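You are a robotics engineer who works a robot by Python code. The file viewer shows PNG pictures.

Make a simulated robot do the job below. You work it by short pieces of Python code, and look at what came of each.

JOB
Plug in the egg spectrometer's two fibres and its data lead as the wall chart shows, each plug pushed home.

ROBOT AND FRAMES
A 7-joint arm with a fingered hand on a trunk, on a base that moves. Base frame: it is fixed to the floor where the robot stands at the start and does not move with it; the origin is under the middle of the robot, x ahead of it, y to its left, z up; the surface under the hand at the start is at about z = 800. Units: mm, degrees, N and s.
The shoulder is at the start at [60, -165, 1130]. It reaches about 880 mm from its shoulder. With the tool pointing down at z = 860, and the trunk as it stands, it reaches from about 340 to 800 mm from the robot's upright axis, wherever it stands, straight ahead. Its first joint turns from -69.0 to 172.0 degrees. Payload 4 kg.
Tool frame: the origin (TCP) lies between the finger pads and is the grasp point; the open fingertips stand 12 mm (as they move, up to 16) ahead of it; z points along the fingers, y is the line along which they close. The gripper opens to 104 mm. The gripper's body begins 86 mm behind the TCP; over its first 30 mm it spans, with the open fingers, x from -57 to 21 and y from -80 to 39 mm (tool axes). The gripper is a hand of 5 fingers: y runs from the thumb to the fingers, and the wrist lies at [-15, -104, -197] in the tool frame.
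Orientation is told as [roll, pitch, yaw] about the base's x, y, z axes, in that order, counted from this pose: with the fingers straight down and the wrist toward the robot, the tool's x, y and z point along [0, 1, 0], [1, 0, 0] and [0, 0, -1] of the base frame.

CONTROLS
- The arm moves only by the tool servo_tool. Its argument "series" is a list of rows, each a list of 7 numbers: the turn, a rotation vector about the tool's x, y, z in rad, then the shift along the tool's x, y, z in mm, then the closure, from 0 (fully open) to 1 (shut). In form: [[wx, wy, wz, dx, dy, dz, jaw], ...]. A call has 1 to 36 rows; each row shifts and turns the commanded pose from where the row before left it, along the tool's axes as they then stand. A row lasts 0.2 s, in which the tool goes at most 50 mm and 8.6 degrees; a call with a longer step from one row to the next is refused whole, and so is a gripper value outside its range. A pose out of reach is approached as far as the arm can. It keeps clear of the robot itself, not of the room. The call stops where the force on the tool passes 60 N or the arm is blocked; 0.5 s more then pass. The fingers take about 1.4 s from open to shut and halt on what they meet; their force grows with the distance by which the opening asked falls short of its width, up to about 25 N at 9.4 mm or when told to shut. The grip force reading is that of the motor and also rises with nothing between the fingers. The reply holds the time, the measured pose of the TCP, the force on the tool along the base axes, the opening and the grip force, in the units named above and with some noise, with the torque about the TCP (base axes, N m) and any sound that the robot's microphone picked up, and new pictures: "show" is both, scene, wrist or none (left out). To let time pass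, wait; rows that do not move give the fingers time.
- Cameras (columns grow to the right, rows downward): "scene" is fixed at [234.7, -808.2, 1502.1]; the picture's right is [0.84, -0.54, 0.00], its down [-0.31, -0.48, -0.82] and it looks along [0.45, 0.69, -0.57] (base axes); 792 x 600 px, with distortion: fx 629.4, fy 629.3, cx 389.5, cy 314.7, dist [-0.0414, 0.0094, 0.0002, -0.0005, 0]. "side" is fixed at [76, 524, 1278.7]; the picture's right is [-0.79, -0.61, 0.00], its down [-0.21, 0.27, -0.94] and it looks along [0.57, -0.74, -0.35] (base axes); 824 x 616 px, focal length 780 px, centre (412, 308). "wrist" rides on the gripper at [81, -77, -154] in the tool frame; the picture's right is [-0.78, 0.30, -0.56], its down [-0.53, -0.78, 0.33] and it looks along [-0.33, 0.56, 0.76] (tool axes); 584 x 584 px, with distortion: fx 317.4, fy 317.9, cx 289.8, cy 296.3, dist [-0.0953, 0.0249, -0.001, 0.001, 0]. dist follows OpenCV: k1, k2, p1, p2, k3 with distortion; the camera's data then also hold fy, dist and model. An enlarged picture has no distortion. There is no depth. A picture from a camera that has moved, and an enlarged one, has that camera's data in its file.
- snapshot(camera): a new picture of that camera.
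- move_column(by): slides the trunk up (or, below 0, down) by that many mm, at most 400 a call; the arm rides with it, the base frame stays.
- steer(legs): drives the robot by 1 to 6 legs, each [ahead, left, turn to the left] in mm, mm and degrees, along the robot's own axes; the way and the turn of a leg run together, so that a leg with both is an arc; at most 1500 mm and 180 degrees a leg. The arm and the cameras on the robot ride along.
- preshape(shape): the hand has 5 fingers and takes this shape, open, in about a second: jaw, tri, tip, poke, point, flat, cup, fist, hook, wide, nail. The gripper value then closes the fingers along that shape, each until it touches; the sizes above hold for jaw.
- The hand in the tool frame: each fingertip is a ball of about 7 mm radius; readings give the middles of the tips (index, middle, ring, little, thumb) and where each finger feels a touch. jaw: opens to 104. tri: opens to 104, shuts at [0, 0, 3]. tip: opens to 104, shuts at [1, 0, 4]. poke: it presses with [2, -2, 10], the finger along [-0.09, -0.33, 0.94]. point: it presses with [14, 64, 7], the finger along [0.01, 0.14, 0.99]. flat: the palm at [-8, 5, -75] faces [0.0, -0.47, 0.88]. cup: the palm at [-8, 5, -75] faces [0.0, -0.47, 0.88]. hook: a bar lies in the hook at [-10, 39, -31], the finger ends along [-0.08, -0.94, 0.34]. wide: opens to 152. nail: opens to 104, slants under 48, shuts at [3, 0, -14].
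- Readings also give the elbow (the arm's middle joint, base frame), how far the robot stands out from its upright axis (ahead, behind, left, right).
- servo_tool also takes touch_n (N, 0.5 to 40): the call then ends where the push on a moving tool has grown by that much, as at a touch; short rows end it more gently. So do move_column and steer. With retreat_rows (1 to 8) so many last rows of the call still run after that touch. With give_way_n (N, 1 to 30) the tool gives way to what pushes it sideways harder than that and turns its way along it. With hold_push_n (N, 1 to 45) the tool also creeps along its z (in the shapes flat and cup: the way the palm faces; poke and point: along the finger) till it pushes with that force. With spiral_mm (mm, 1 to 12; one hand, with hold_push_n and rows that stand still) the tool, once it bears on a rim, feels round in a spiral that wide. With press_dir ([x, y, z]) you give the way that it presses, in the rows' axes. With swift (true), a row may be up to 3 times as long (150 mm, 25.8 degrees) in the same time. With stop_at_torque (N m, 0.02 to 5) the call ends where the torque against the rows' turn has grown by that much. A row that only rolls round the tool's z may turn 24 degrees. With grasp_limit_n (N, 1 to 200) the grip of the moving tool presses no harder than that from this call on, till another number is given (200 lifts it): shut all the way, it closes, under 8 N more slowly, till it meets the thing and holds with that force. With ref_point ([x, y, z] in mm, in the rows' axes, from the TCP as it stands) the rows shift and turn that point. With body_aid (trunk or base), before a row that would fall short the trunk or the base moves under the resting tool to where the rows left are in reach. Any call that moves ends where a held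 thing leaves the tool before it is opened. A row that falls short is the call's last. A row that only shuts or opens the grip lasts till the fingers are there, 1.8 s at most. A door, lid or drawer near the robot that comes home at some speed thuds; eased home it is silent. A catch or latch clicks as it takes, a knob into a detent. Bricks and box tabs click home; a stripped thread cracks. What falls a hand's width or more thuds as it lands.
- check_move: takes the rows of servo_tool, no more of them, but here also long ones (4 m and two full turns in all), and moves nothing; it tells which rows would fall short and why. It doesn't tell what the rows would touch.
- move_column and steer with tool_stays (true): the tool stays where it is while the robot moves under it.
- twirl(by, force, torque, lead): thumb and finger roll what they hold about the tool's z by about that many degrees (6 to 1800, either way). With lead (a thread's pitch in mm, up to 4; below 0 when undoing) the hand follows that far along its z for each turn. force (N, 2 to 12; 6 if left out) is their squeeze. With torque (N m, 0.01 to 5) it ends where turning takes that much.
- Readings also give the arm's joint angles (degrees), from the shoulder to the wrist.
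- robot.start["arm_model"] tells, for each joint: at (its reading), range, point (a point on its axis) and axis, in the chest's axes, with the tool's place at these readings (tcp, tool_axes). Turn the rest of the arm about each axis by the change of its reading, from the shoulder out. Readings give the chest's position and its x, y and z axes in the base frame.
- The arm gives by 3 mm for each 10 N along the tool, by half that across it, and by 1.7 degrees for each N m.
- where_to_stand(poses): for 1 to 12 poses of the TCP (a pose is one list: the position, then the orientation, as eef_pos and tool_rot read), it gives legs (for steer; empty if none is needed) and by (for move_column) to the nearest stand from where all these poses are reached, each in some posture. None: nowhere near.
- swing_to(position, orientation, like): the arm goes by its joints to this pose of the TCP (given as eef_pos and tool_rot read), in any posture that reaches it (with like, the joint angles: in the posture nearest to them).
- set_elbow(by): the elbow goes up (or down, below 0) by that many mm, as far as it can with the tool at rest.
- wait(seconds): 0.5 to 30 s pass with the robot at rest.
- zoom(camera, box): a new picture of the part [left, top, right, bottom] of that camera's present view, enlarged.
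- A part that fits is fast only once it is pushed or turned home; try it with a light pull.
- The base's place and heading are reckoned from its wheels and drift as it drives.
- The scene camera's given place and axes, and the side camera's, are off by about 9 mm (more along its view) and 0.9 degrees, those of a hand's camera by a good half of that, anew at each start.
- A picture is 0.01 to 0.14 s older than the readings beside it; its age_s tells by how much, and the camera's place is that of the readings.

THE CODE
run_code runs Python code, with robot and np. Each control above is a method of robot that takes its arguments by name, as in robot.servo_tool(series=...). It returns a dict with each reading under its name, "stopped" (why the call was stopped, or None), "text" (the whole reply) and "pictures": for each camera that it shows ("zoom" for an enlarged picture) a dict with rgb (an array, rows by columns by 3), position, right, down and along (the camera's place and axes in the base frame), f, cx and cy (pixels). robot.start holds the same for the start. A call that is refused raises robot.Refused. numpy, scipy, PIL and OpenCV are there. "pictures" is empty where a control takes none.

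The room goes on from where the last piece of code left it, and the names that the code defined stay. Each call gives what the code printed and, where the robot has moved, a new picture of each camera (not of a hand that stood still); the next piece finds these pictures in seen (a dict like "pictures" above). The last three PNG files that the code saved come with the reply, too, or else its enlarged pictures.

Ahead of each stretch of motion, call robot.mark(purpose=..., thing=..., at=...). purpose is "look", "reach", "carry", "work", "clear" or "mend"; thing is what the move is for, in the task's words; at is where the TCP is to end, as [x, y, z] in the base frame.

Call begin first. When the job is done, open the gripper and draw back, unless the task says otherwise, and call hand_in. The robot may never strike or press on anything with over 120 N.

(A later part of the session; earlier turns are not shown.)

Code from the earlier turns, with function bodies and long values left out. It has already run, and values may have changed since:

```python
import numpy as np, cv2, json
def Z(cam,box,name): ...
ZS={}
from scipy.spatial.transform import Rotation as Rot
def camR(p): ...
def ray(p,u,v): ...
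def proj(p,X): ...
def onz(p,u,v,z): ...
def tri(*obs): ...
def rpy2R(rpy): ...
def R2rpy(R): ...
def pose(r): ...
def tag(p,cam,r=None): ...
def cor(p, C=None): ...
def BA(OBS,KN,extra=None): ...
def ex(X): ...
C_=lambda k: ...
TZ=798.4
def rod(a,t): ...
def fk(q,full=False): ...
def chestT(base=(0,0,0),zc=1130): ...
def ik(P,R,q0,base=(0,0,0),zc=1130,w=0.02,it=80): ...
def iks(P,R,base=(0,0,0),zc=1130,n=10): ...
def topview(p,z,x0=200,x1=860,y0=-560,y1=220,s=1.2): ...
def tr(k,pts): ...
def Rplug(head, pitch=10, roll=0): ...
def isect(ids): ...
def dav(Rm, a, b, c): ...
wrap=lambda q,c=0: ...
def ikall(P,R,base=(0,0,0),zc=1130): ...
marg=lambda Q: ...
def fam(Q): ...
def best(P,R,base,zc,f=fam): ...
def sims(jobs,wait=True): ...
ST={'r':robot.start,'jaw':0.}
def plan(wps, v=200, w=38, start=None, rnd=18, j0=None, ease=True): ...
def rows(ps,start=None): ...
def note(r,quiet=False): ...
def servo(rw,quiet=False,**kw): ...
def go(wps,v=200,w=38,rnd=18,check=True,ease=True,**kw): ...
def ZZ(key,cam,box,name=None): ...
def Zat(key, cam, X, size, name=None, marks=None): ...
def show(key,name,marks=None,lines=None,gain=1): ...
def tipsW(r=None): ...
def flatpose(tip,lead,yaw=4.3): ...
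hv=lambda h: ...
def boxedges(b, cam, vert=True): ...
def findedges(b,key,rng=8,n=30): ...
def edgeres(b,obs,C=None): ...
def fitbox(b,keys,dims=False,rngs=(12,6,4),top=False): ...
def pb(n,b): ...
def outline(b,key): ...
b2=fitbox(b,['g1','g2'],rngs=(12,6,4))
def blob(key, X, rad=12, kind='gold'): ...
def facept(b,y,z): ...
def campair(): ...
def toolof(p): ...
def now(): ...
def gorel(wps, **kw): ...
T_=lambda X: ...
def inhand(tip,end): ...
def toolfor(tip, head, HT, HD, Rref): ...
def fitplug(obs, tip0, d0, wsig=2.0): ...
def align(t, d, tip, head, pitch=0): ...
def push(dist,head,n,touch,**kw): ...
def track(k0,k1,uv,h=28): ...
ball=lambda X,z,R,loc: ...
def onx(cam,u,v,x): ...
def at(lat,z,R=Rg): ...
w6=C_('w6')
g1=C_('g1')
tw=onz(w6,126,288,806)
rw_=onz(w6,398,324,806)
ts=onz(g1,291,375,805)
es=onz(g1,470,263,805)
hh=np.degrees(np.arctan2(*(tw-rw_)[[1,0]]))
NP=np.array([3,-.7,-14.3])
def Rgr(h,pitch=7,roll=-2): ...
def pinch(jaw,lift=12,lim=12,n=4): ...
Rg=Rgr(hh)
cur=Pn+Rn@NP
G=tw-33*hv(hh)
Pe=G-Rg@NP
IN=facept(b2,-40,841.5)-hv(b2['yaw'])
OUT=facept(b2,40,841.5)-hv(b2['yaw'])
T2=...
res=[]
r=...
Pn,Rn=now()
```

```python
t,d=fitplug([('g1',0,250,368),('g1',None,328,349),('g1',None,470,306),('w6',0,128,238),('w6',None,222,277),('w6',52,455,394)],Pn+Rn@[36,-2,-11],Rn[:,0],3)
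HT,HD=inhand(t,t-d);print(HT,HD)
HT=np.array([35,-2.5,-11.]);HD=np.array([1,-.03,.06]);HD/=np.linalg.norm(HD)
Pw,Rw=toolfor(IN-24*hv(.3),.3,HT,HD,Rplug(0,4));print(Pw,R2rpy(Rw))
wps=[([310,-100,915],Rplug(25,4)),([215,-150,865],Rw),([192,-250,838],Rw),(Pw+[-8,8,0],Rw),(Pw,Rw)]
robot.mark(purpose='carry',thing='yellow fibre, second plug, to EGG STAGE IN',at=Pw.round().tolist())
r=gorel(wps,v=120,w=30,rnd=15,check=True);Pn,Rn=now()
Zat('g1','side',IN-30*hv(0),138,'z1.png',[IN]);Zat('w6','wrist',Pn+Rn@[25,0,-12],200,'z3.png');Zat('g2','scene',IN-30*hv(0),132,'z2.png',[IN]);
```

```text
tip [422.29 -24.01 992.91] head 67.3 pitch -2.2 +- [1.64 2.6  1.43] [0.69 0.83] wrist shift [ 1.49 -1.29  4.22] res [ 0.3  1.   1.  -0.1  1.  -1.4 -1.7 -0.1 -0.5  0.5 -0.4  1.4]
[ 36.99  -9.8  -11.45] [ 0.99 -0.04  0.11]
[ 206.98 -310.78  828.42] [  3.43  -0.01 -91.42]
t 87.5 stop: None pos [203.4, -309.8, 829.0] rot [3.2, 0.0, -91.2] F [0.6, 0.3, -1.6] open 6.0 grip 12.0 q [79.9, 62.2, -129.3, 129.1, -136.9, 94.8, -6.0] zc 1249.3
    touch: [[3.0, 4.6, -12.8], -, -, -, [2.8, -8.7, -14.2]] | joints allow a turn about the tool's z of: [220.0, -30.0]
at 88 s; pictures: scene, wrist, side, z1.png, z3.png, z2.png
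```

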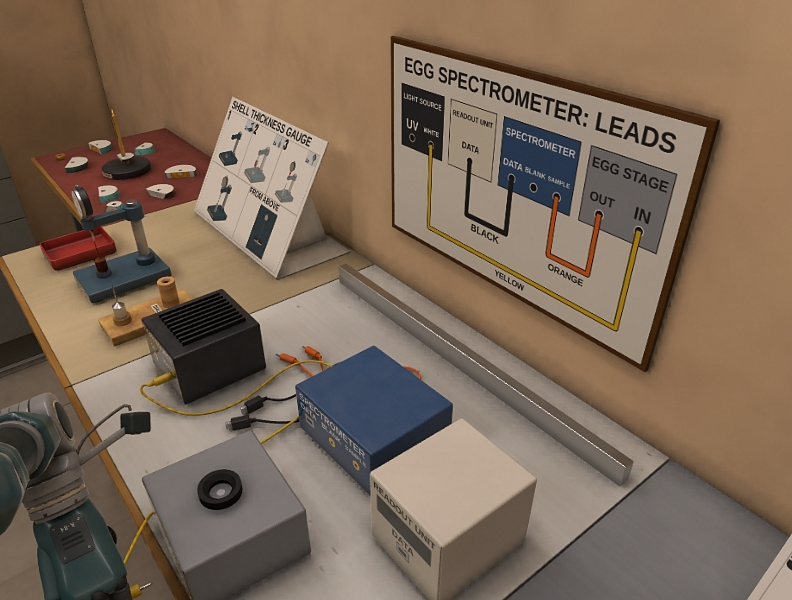

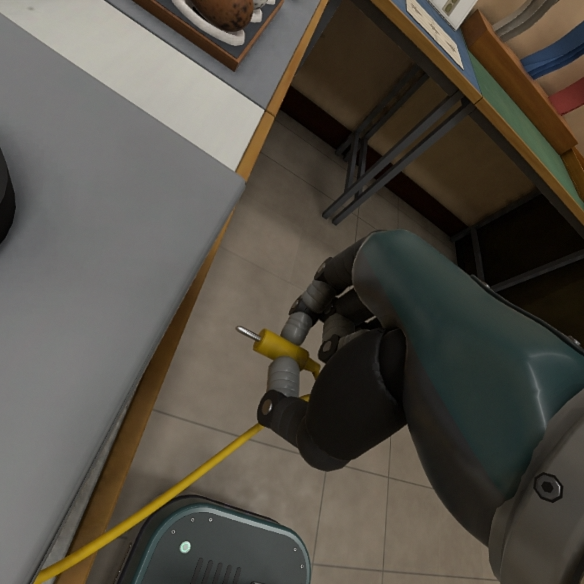

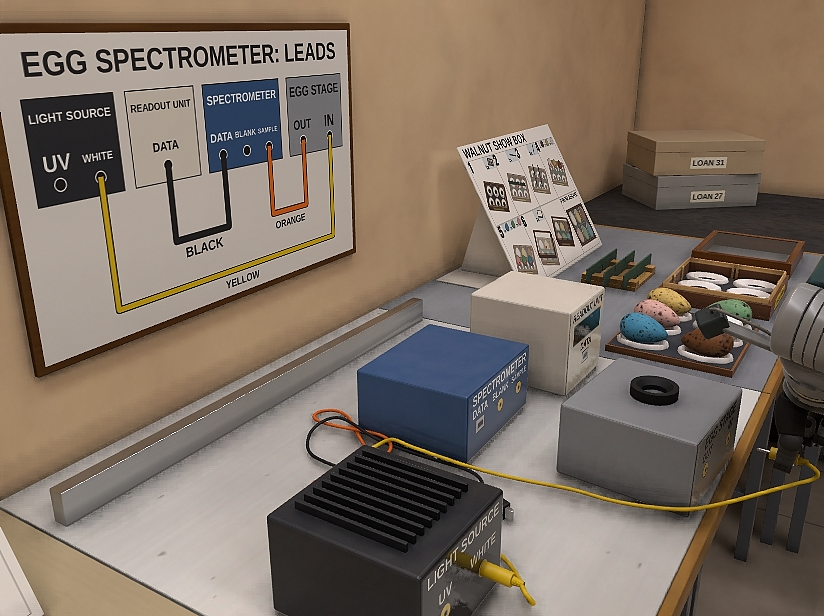

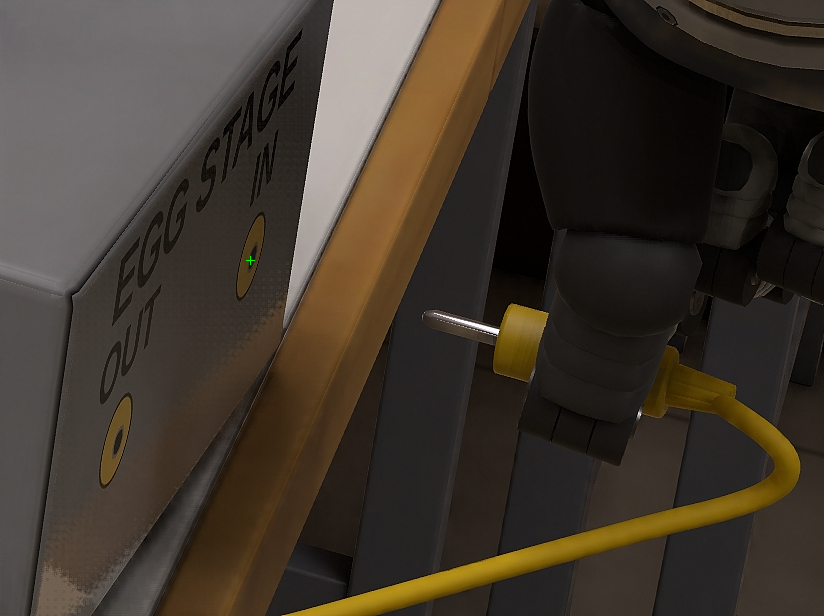

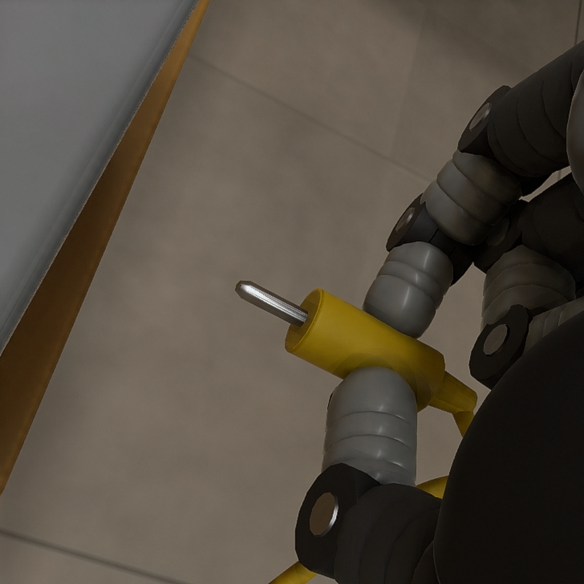

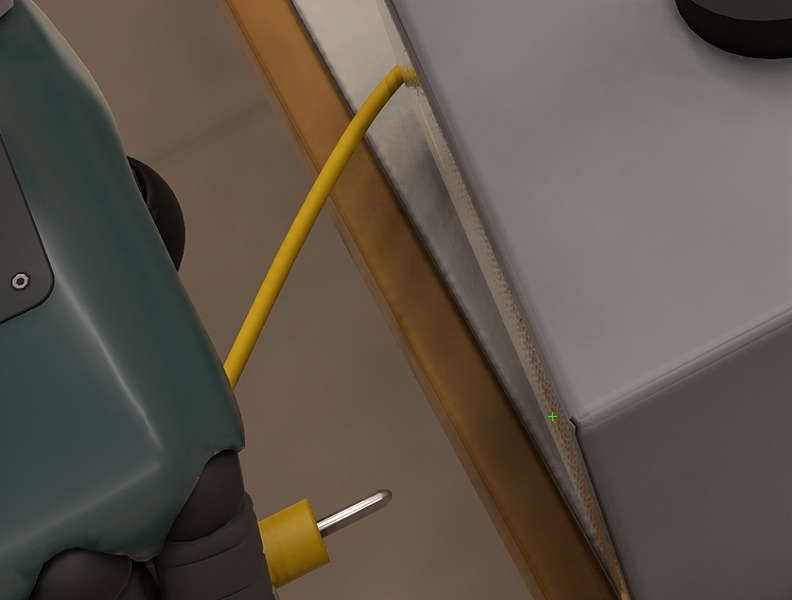

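```python
uI=blob('g1',IN,13);uO=blob('g1',OUT,13);INs=onz(C_('g1'),*uI[:2],841.6);OUTs=onz(C_('g1'),*uO[:2],841.6);print(uI,INs,OUTs,IN)
t,d=fitplug([('g1',0,423,318),('g1',None,497,337),('g1',52,735,398),('g2',0,392,494),('g2',None,320,528),('w6',0,236,286),('w6',None,304,317),('w6',52,473,403)],IN-30*hv(0),hv(0),8)
print(inhand(t,t-d))
IN=(INs+IN)/2+(INs-IN)*.3
P2,R2=align(t,d,IN-4*hv(.2),.2,.5);print(P2,R2rpy(R2))
r=gorel([(P2,R2)],v=35);Pn,Rn=now()
Zat('g1','side',IN-26*hv(0),138,'z1.png',[IN-4*hv(0),IN-56*hv(0)]);Zat('g2','scene',IN-25*hv(0),132,'z2.png',[IN-4*hv(0),IN-18*hv(0)]);
```

```text
(250.15576171875, 255.94580078125, np.float64(15.530685541453517)) [ 265.68 -310.53  841.6 ] [ 264.74 -229.56  841.6 ] [ 265.31 -309.    841.5 ]
tip [ 233.42 -307.69  840.87] head 0.9 pitch -2.1 +- [0.2  0.26 0.26] [0.75 0.76] wrist shift [6.26 3.72 5.12] res [ 0.6  0.2  0.  -1.3 -0.3 -1.  -0.1  0.4  0.5 -0.6 -0.8 -0.  -0.3  0.8  0.5  0.6]
(array([30.17, -2.76, -9.28]), array([ 0.99, -0.04,  0.1 ]))
[ 232.48 -311.98  829.2 ] [  5.97   0.13 -91.95]
t 89.1 stop: None pos [233.8, -310.1, 830.0] rot [6.0, 0.4, -92.0] F [0.2, -0.2, 0.2] open 6.0 grip 12.2 q [80.4, 61.0, -127.4, 125.6, -136.6, 93.2, -6.5] zc 1249.3
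    touch: [[2.3, 3.7, -13.2], -, -, -, [3.1, -8.7, -14.0]] | joints allow a turn about the tool's z of: [220.0, -30.0]
at 89 s; pictures: scene, wrist, side, z1.png, z2.png
```

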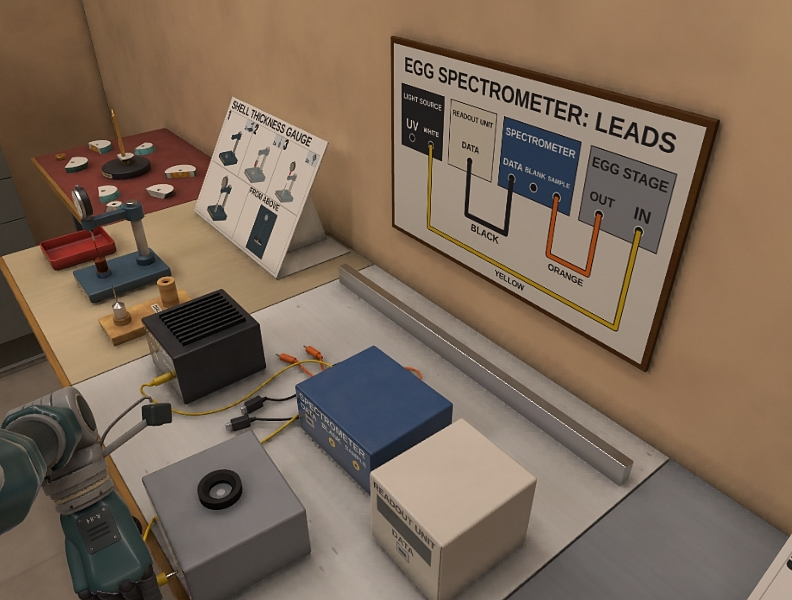

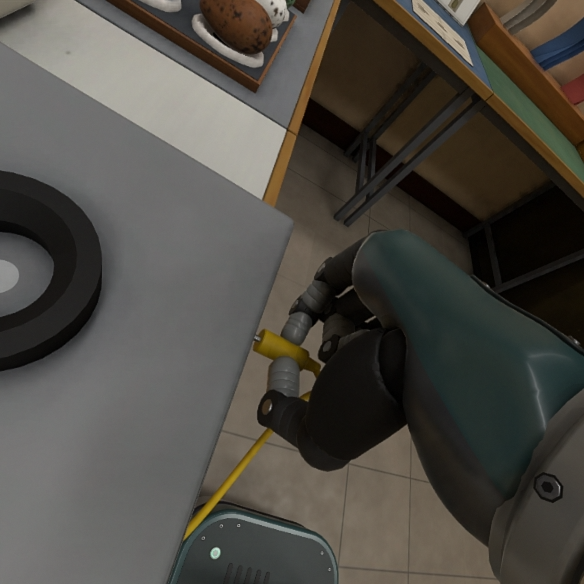

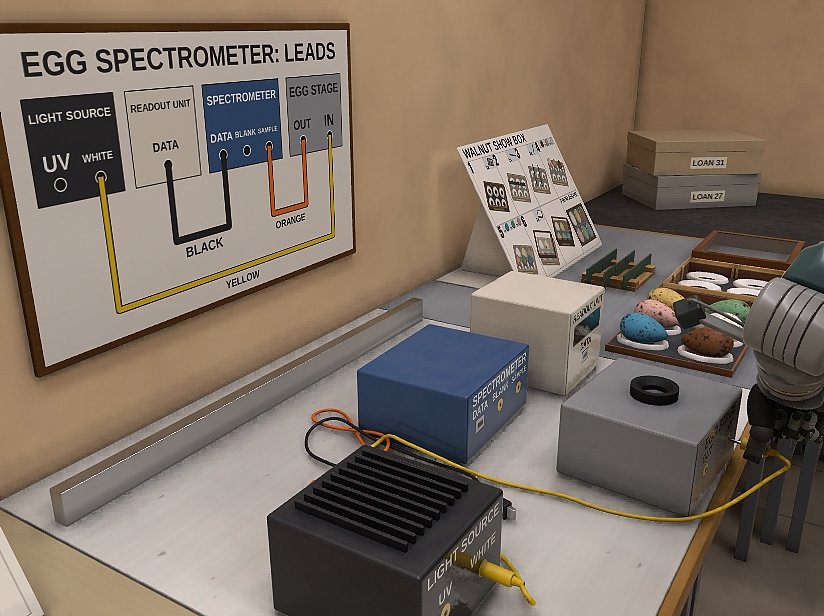

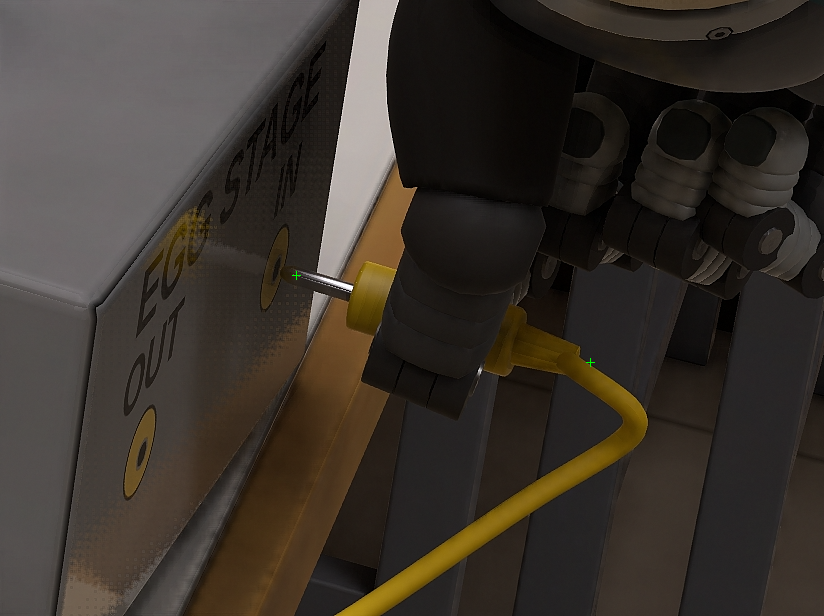

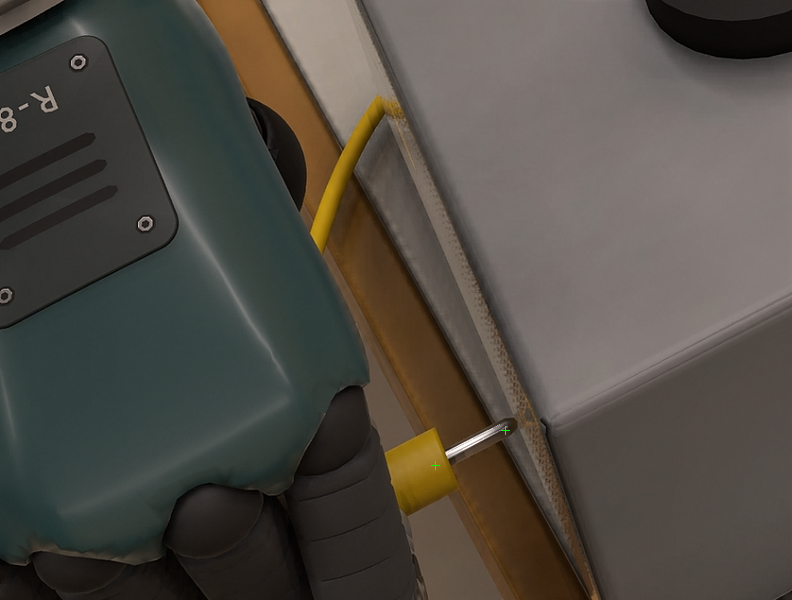

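```python
robot.mark(purpose='work',thing='yellow fibre plug into EGG STAGE IN',at=(Pn+16*hv(0)).round().tolist())
r=push(25.5,.2,12,16,grasp_limit_n=16)
Zat('g1','side',IN-26*hv(0),138,'z1.png',[IN,IN-38.5*hv(0)]);Zat('g2','scene',IN-25*hv(0),132,'z2.png',[IN]);
```

```text
t 91.9 stop: None pos [252.7, -311.7, 830.2] rot [5.7, 0.3, -92.2] F [-12.9, 0.2, 1.4] open 4.8 grip 15.9 q [80.9, 59.4, -125.9, 122.1, -134.4, 92.3, -9.0] zc 1248.6
    touch: [[1.7, 4.1, -11.9], -, -, -, [1.2, -7.7, -14.3]] | joints allow a turn about the tool's z of: [220.0, -40.0] | heard: snap
   moved 18.332019287685537 [2.6, 9.6, -12.8] [1.2, -11.8, -13.9]
at 92 s; pictures: scene, wrist, side, z1.png, z2.png
```

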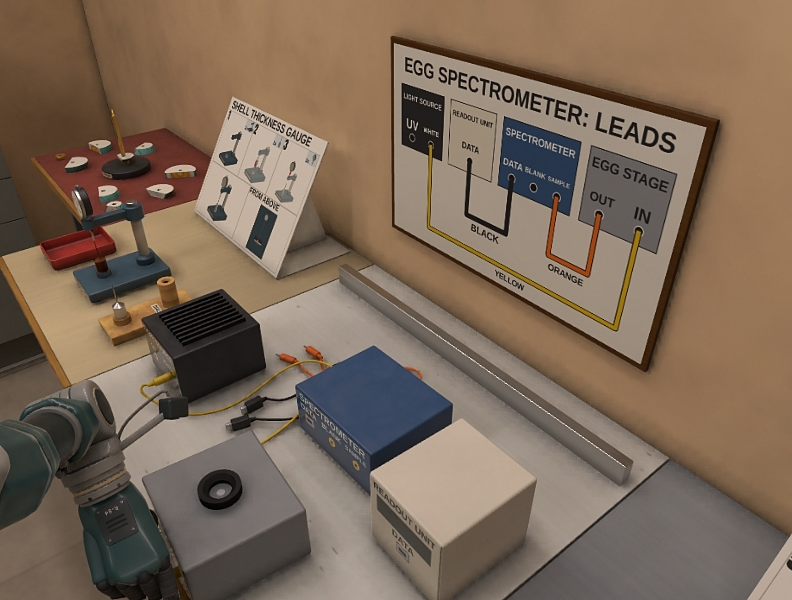

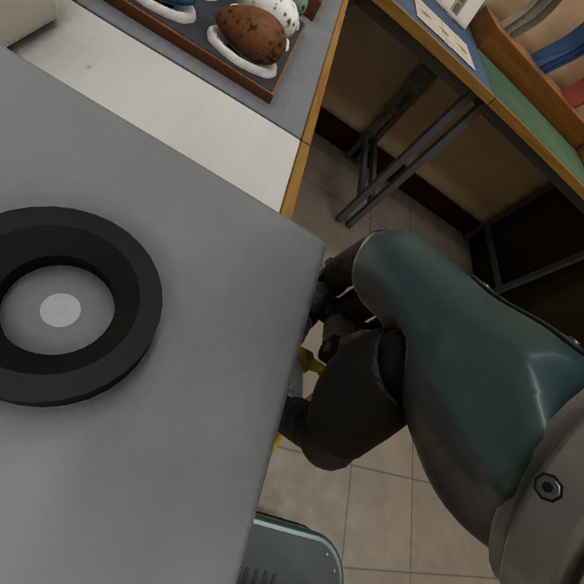

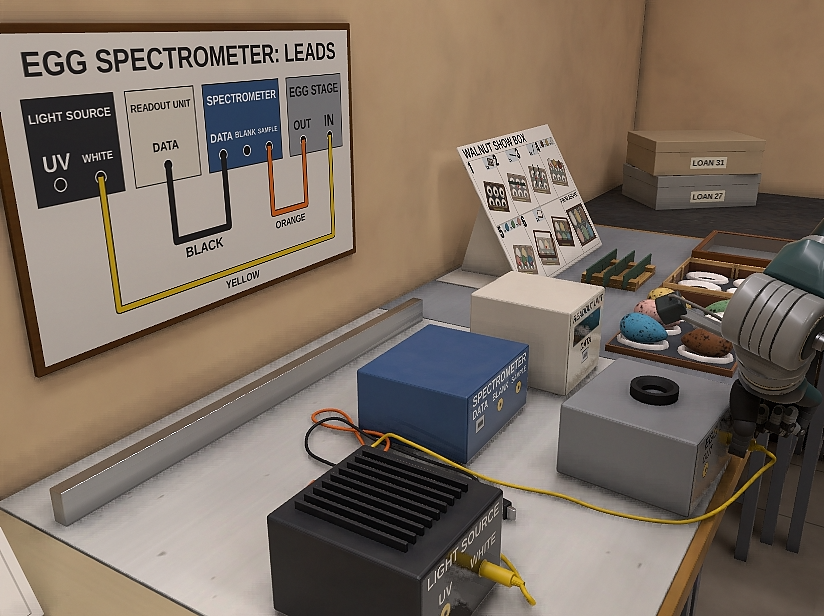

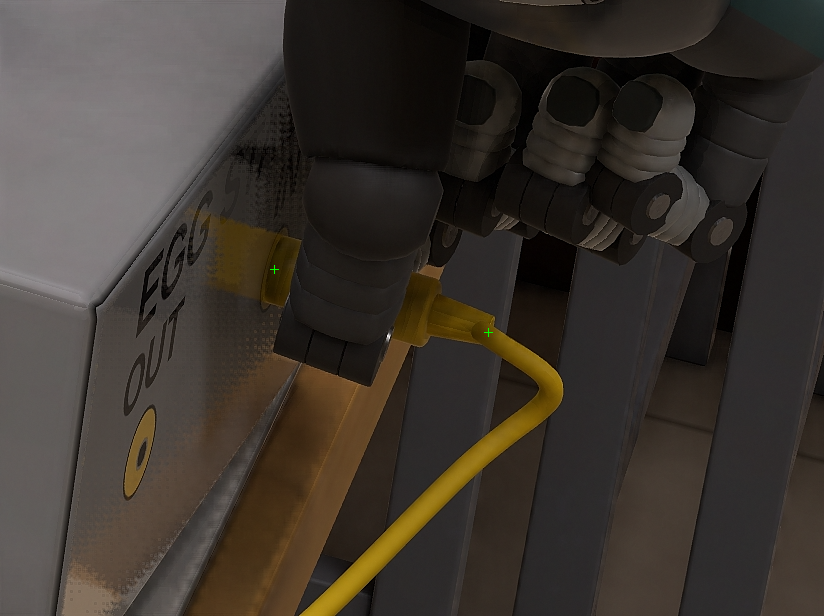

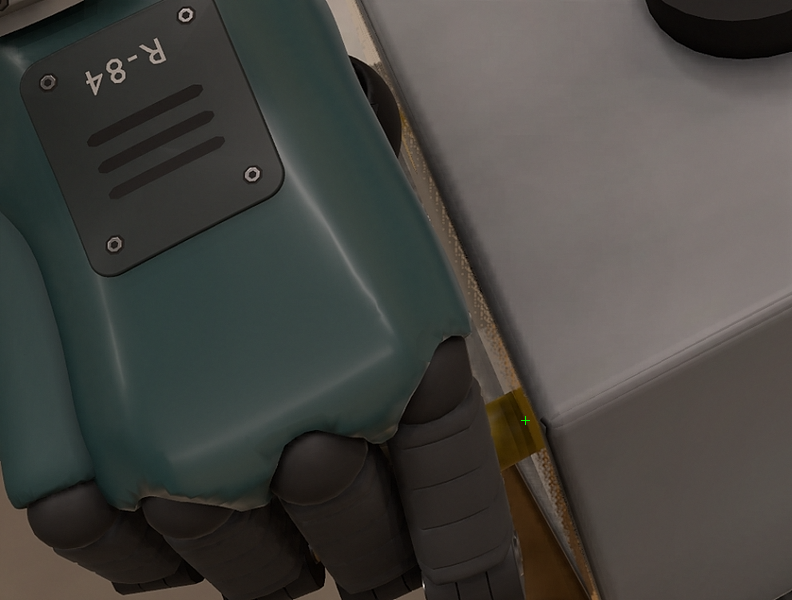

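```python
ZS['gA']=ZS['g1']
r=push(-11,.2,5,12.9+4)
Zat('gB','side',IN-26*hv(0),138);print(track('gA','gB',(440,315),22))
Zat('a1','side',[560,-70,805],280,'z1.png');Zat('a2','scene',[470,-85,805],132,'z2.png');Zat('a3','scene',[590,-30,805],132,'z3.png');
```

```text
t 93.3 stop: None pos [250.7, -311.3, 829.3] rot [6.2, 0.4, -91.9] F [1.0, 0.5, 0.7] open 5.3 grip 15.6 q [80.6, 60.1, -126.1, 123.4, -135.5, 92.6, -8.2] zc 1249.1
    touch: [[2.4, 4.3, -12.1], -, -, -, [3.4, -7.6, -14.5]] | joints allow a turn about the tool's z of: [220.0, -30.0]
   moved -2.140949742746642 [4.4, 9.5, -12.7] [3.2, -13.1, -14.7]
(np.int64(-2), np.int64(2), 0.97)
at 93 s; pictures: scene, wrist, side, z1.png, z2.png, z3.png
```

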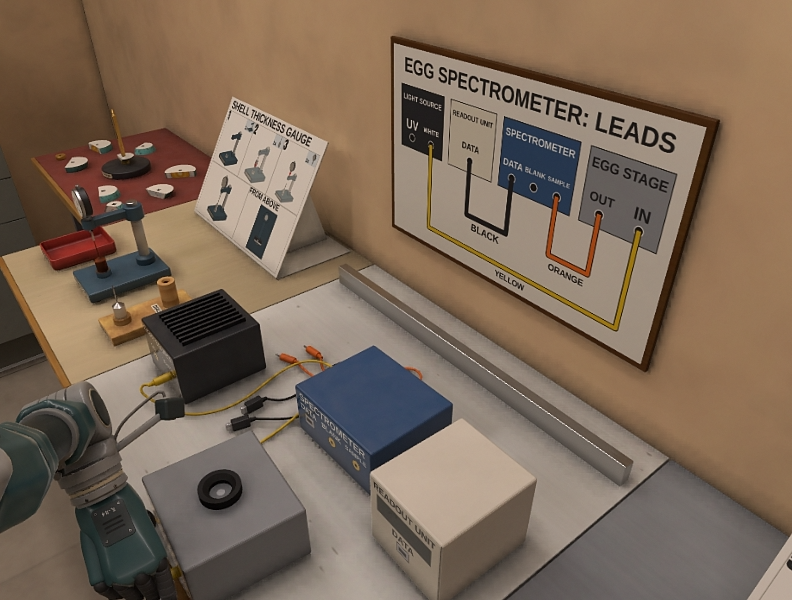

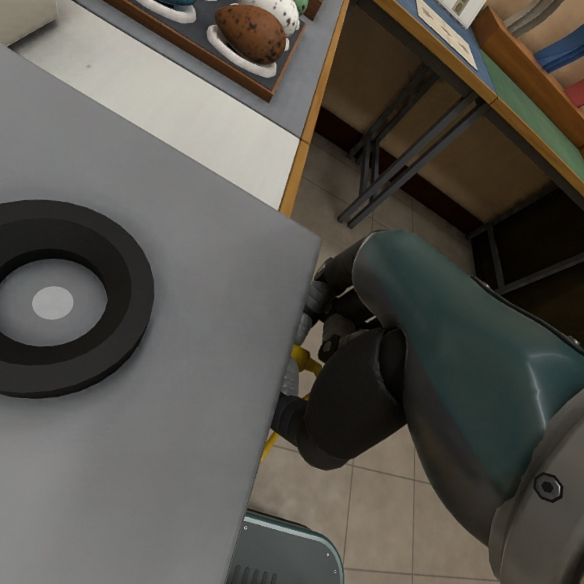

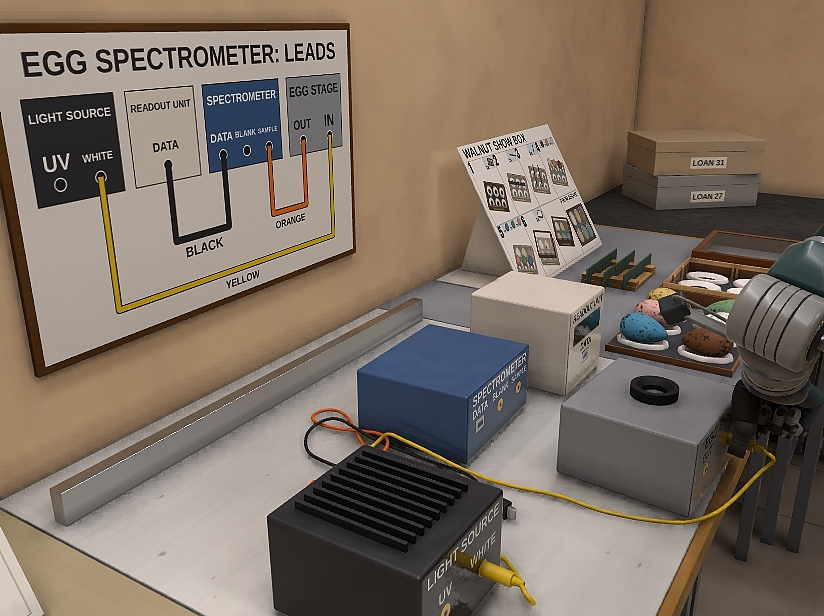

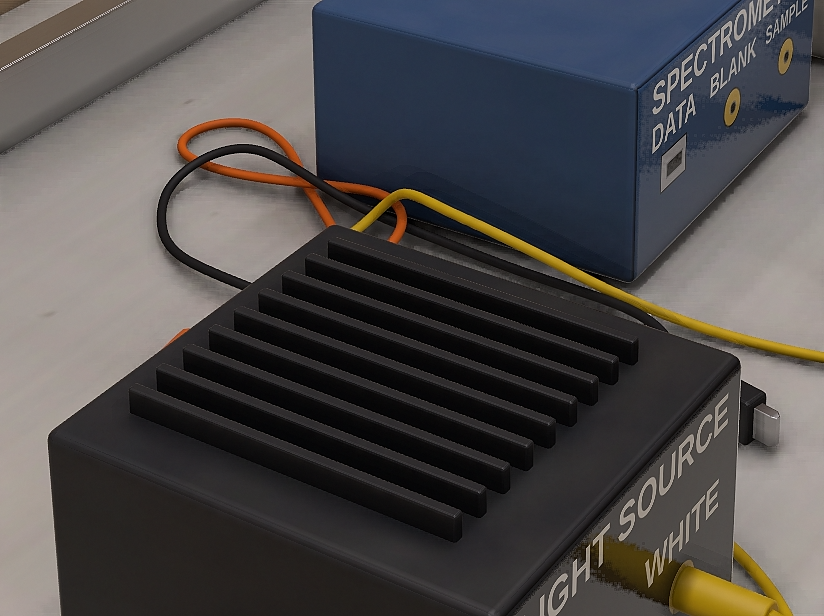

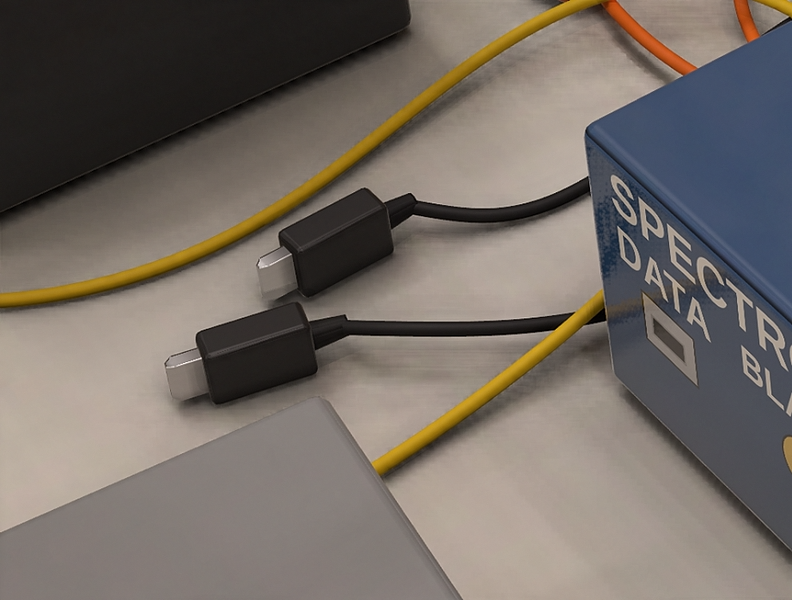

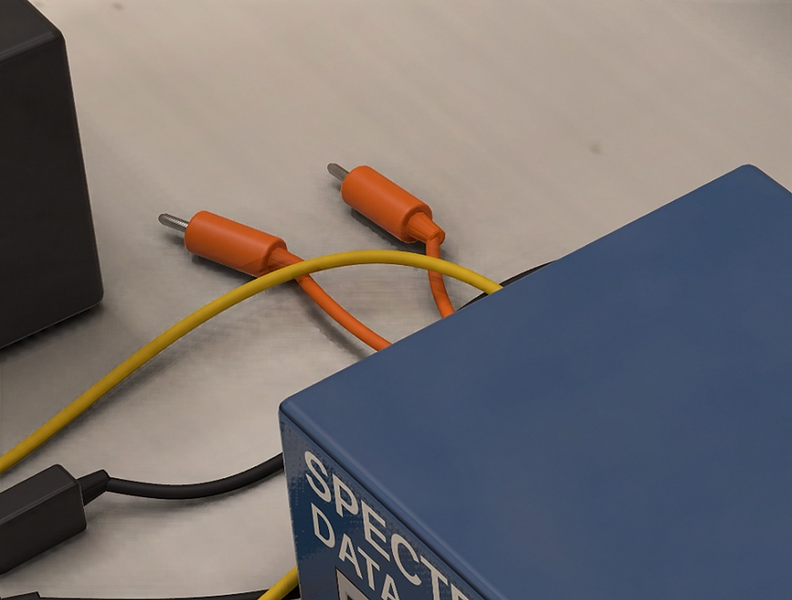

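```python
a2=C_('a2');a1=C_('a1')
print('B2 tip',tri((a1,775,433),(a2,168,378)))
for n,pts in dict(B2=[(213,404),(316,372),(203,352),(308,322),(197,335),(298,303)],B1=[(306,297),(394,254),(297,247),(386,206),(281,231),(369,188)]).items():
    Q=[onz(a2,*pts[0],TZ+.5),onz(a2,*pts[1],TZ+.5)]+[onz(a2,*p,TZ+17.5) for p in pts[2:]];Q=np.array(Q);print(n,Q[:,:2].round(1).tolist(),np.degrees(np.arctan2(*(Q[0]+Q[2]+Q[4]-Q[1]-Q[3]-Q[5])[[1,0]])))
print('yellow',onz(a2,380,466,TZ+2),onz(a2,600,302,TZ+6),onz(a2,0,300,TZ+2),onz(a2,250,225,TZ+2))
Pn,Rn=now();st=(Pn,Rn)
Pt=np.array([442,-108,850.])
for sgn,hs in ((-1,(-20,-80,-140,-187)),(1,(20,75,130,173))):
    wps=[(Pn+[-10,0,45],None,.7),([260,-280,945],Rplug(hs[0],3),.65),([370,-200,950],Rplug(hs[1],3),.62),([435,-125,925],Rplug(hs[2],3),.62),(Pt,Rplug(hs[3],2),.62)]
    rw=rows(plan(wps,v=190,w=40,start=st,rnd=16),start=st);print(len(rw),robot.check_move(series=rw)['text'])
```

```text
B2 tip (array([406.39, -80.99, 807.79]), [0.2, 0.2])
B2 [[415.0, -87.1], [441.9, -91.1], [415.6, -85.4], [442.5, -90.2], [416.6, -78.7], [443.1, -82.1]] 171.35294033831826
B1 [[450.8, -63.3], [477.4, -60.9], [451.2, -62.0], [477.6, -60.3], [450.1, -53.8], [476.7, -51.1]] -175.10251205717046
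yellow [ 441.88 -132.97  800.4 ] [ 513.68 -114.33  804.4 ] [381.42 -20.37 800.4 ] [448.63 -29.9  800.4 ]
26 every row is in reach
fingertips at the last pose, as now bent (base frame): [[438.0, -99.0, 862.0], [450.0, -112.0, 906.0], [467.0, -116.0, 913.0], [478.0, -119.0, 917.0], [436.0, -121.0, 864.0]]
25 would fall short: row 20, 21, 22, 23, 24, 25 (row 20: joint 7 at its end (1 is at the shoulder); short by 5.0 mm and 3.0 degrees; another posture of the arm reaches the last pose; with body_aid the robot looks for a place from which the rows are in reach)
fingertips at the last pose, as now bent (base frame): [[438.0, -99.0, 862.0], [450.0, -112.0, 906.0], [467.0, -116.0, 913.0], [479.0, -119.0, 917.0], [436.0, -121.0, 864.0]]
at 93 s; pictures: scene, wrist, side
```

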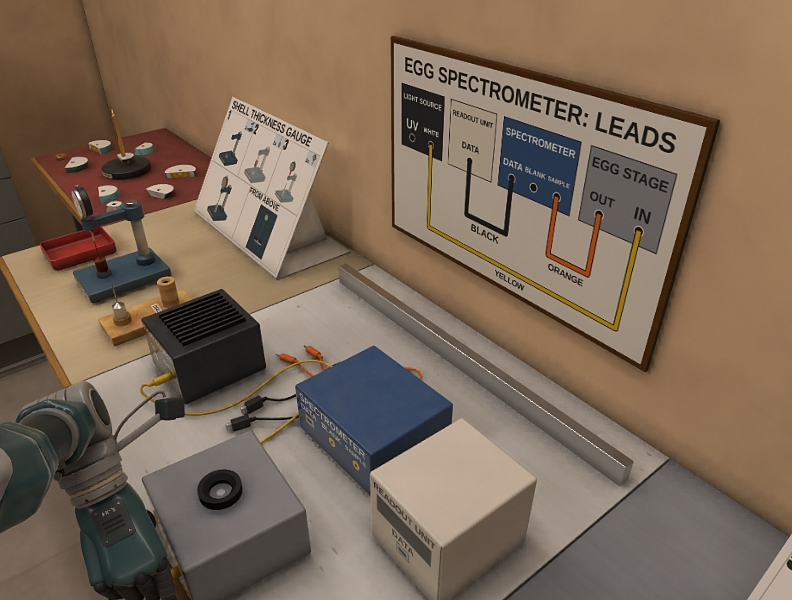

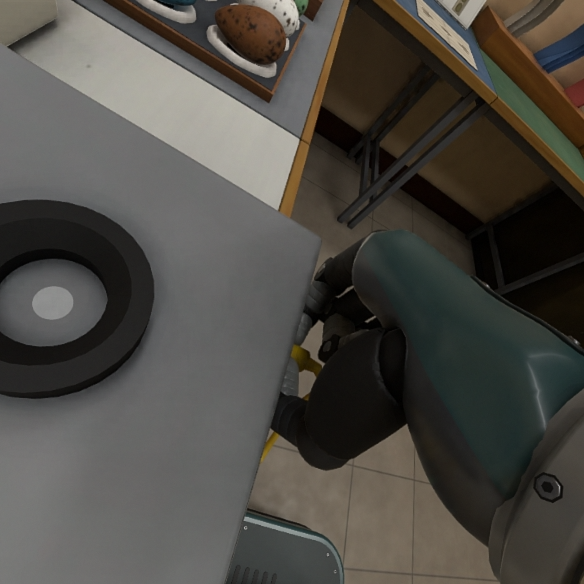

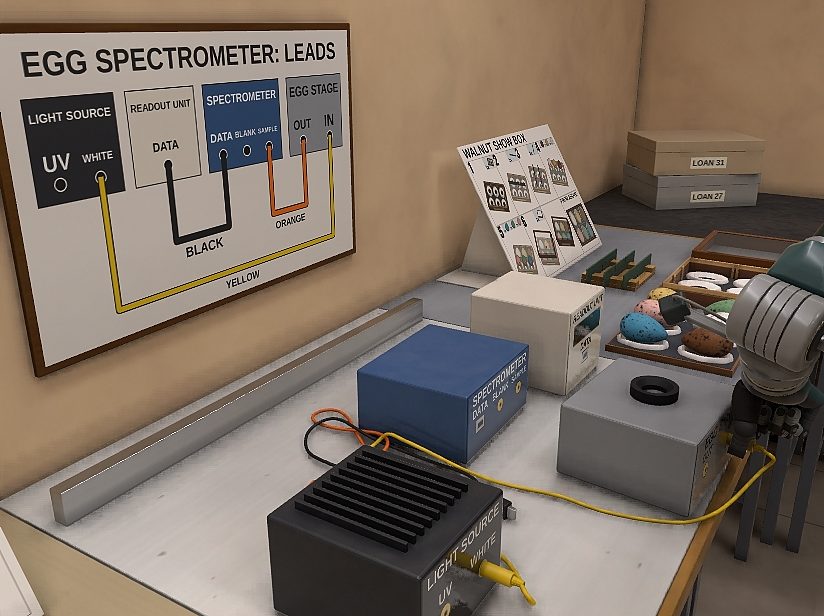

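```python
r=push(-2.5,.2,1,3)
Pn,Rn=now()
robot.mark(purpose='clear',thing='yellow fibre plug in IN',at=(Pn+[-10,0,45]).round().tolist())
r=servo([[0,0,0,0,0,0,.76]],quiet=True)
hb=171.3;Bc=np.array([429.3,-85.7,0]);ey=hv(hb-90);Rg=Rgr(hb,2,-1)
Pt=Bc+5*hv(hb)+15*ey+[0,0,TZ+14+28]-Rg@np.array([2,22,-12.5]);print(Pt)
Pn,Rn=now()
wps=[(Pn+[-8,0,45],None,.72),([258,-285,940],Rplug(-15,3),.7),([360,-200,948],Rplug(-80,3),.7),([418,-112,920],Rplug(-150,3),.7),(Pt+[0,0,30],Rg,.7),(Pt,Rg,.7)]
robot.mark(purpose='reach',thing='black data lead, first plug',at=(Pt-[0,0,28]).round().tolist())
r=gorel(wps,v=190,w=40,rnd=14,check=True);print(r['fingertips']);Pn,Rn=now();print(Pn)
Zat('g1','side',Pn+[0,0,5],138,'z1.png',tipsW());Zat('w6','wrist',Pn+Rn@[0,0,10],220,'z3.png',tipsW());Zat('g2','scene',Pn+[0,0,0],132,'z2.png',tipsW());
```

```text
t 94.4 stop: stopped in row 1: the force on the tool changed by as much as was asked; the commanded pose now lies on the row's line, as far along as the tool got pos [248.2, -311.8, 829.6] rot [6.2, 0.4, -91.9] F [1.7, 1.1, 1.8] open 5.2 grip 16.3 q [80.5, 60.1, -126.1, 123.4, -135.5, 92.6, -8.3] zc 1248.7
    touch: [[3.8, 3.9, -11.2], -, -, -, [4.5, -7.8, -14.2]] | joints allow a turn about the tool's z of: [220.0, -30.0] | stopped in row 1: the force on the tool changed by as much as was asked; the commanded pose now lies on the row's line, as far along as the tool got
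   moved -1.5458107164840418 [3.7, 8.2, -13.0] [4.5, -13.4, -14.9]
    mean force: [0.61, 0.31, 0.7] | joints allow a turn about the tool's z of: [220.0, -30.0]
[424.88 -91.88 827.46]
t 102.6 stop: None pos [424.1, -94.0, 826.5] rot [2.0, -0.5, 81.4] F [-0.5, -0.4, 0.9] open 30.4 grip 0.0 q [74.6, 41.1, -105.8, 80.1, -58.8, 39.8, 116.0] zc 1250.8
    joints allow a turn about the tool's z of: [20.0, -320.0]
[[1.7, 23.3, -13.9], [-7.7, -3.0, -47.8], [-25.1, -7.0, -54.9], [-35.5, -8.0, -62.0], [2.0, -23.4, -15.0]]
[425.31 -94.98 826.73]
at 103 s; pictures: scene, wrist, side, z1.png, z3.png, z2.png
```

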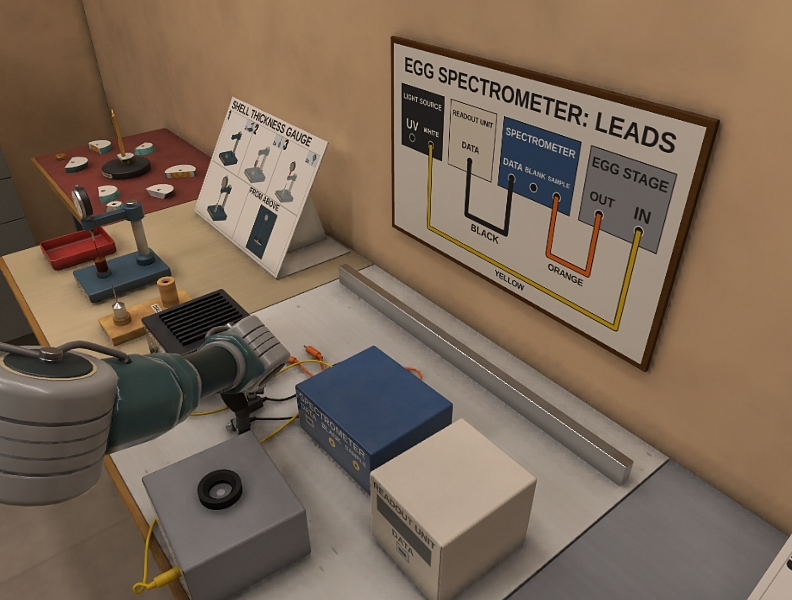

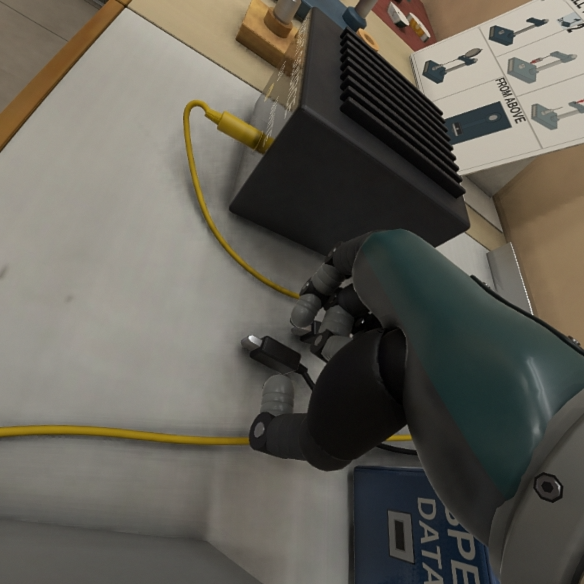

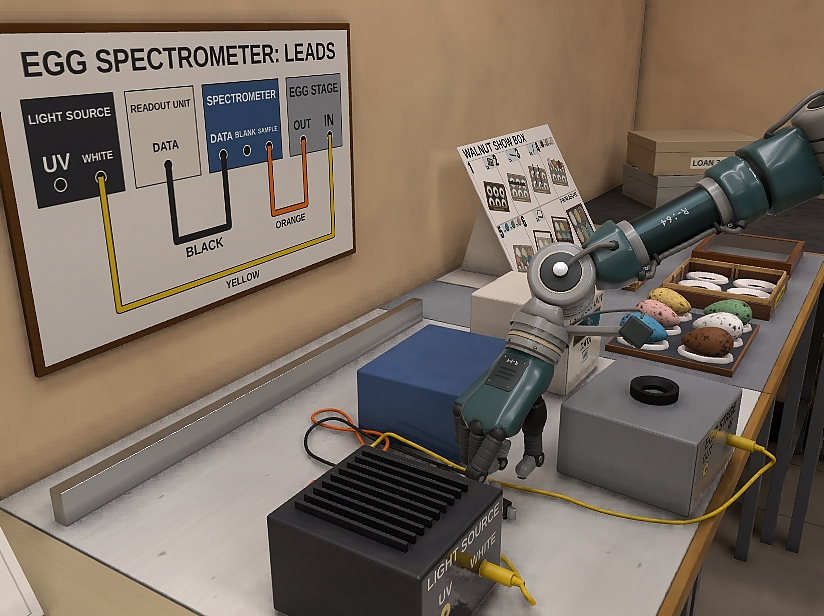

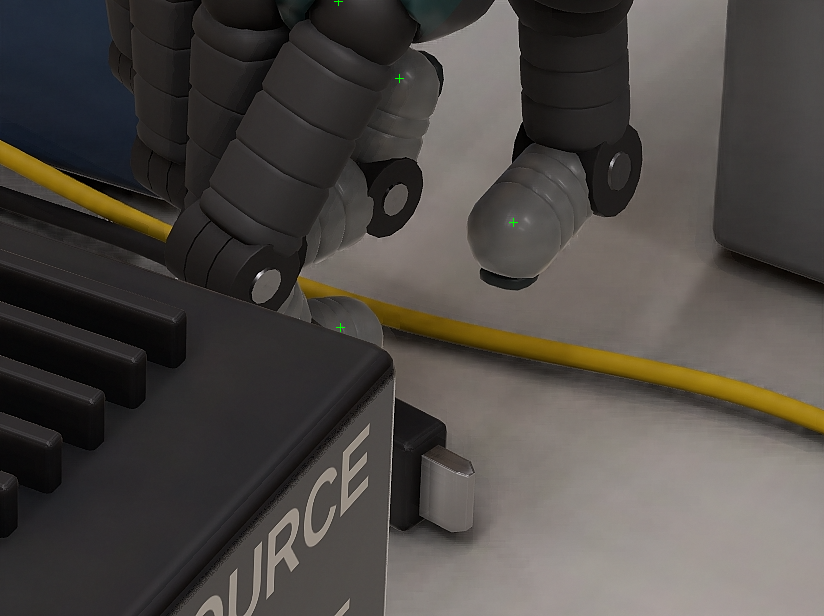

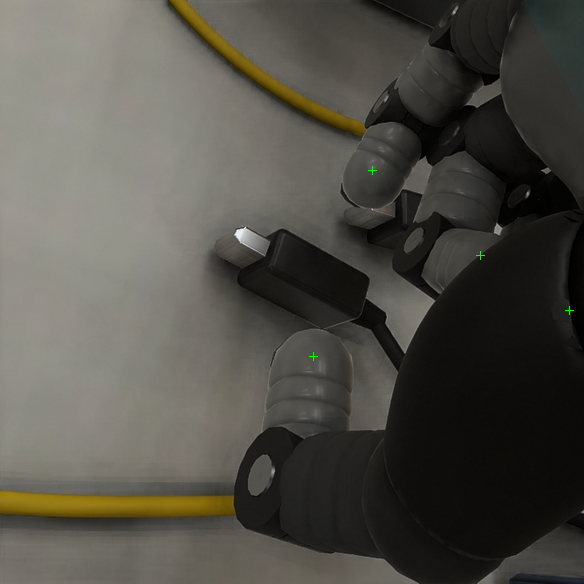

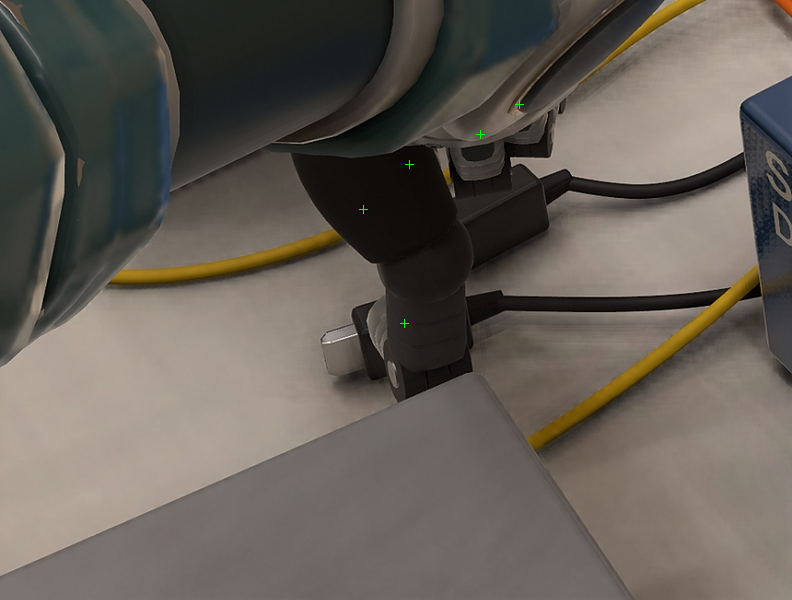

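```python
ZZ('w7','wrist',[350,484,450,584],'z1.png')
w6=C_('w6');top=[onz(w6,u,v,TZ+17.5) for u,v in((283,230),(272,254),(369,275),(358,312))];top=np.array(top);print(top[:,:2],top.mean(0),np.degrees(np.arctan2(*(top[0]+top[1]-top[2]-top[3])[[1,0]])))
print('shell tip top',onz(w6,236,230,TZ+15), 'tips',(Pn+np.array(ST['r']['fingertips'])[[0,4]]@Rn.T))
Zat('g3','scene',IN-20*hv(0),132,'z2.png');
```

```text
[[418.44 -82.22]
 [416.95 -89.15]
 [444.84 -84.89]
 [443.3  -95.29]] [430.88 -87.89 815.9 ] 170.51927715084878
shell tip top [407.44 -85.69 813.4 ] tips [[ 427.65  -71.9   840.91]
 [ 420.33 -118.04  841.57]]
at 103 s; pictures: z1.png, z2.png
```

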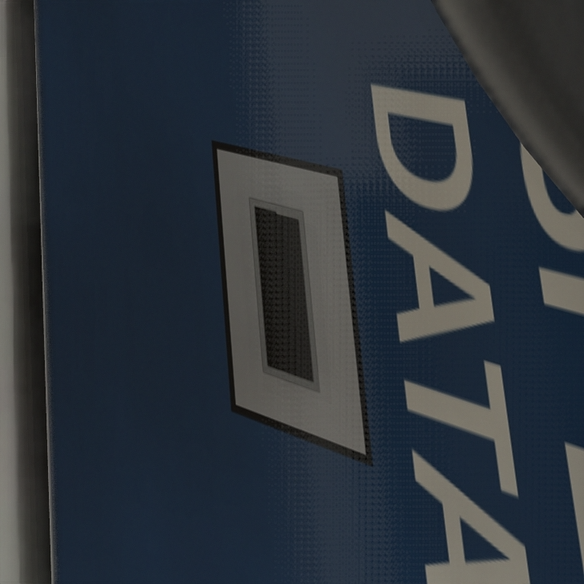

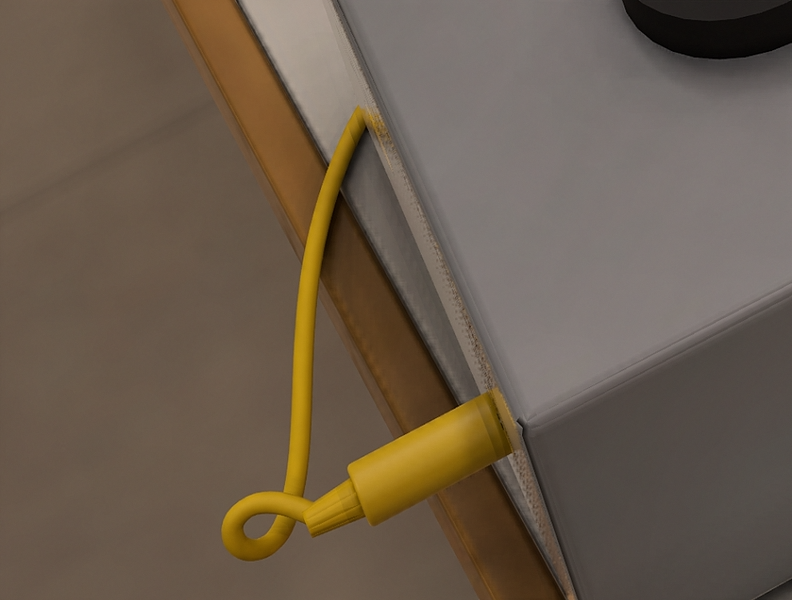

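```python
robot.mark(purpose='work',thing='black data plug, tipped flat to match its slot',at=(Pn-19*ey+[0,0,-20]).round().tolist())
r=gorel([(Pn+[0,0,-27.5],None)],v=45,touch_n=None) if False else None
rw=rows(plan([(Pn+[0,0,-27.3],None)],v=45,start=(Pn,Rn))+plan([(Pn-4*ey+[0,0,-27.3],None),(Pn-19*ey+[0,0,-21],None)],v=28,rnd=0,start=(Pn+[0,0,-27.3],Rn),ease=False),start=(Pn,Rn))
r=servo(rw);Pn,Rn=now()
Zat('g1','side',Pn+[0,0,0],138,'z1.png');Zat('w6','wrist',Pn+Rn@[0,0,0],200,'z3.png');
```

```text
t 104.7 stop: None pos [423.0, -112.2, 804.4] rot [2.0, -0.5, 81.4] F [-0.5, -0.3, 0.2] open 30.5 grip 0.1 q [71.4, 42.0, -104.5, 77.7, -57.6, 40.1, 111.2] zc 1250.8
    joints allow a turn about the tool's z of: [20.0, -330.0]
at 105 s; pictures: scene, wrist, side, z1.png, z3.png
```

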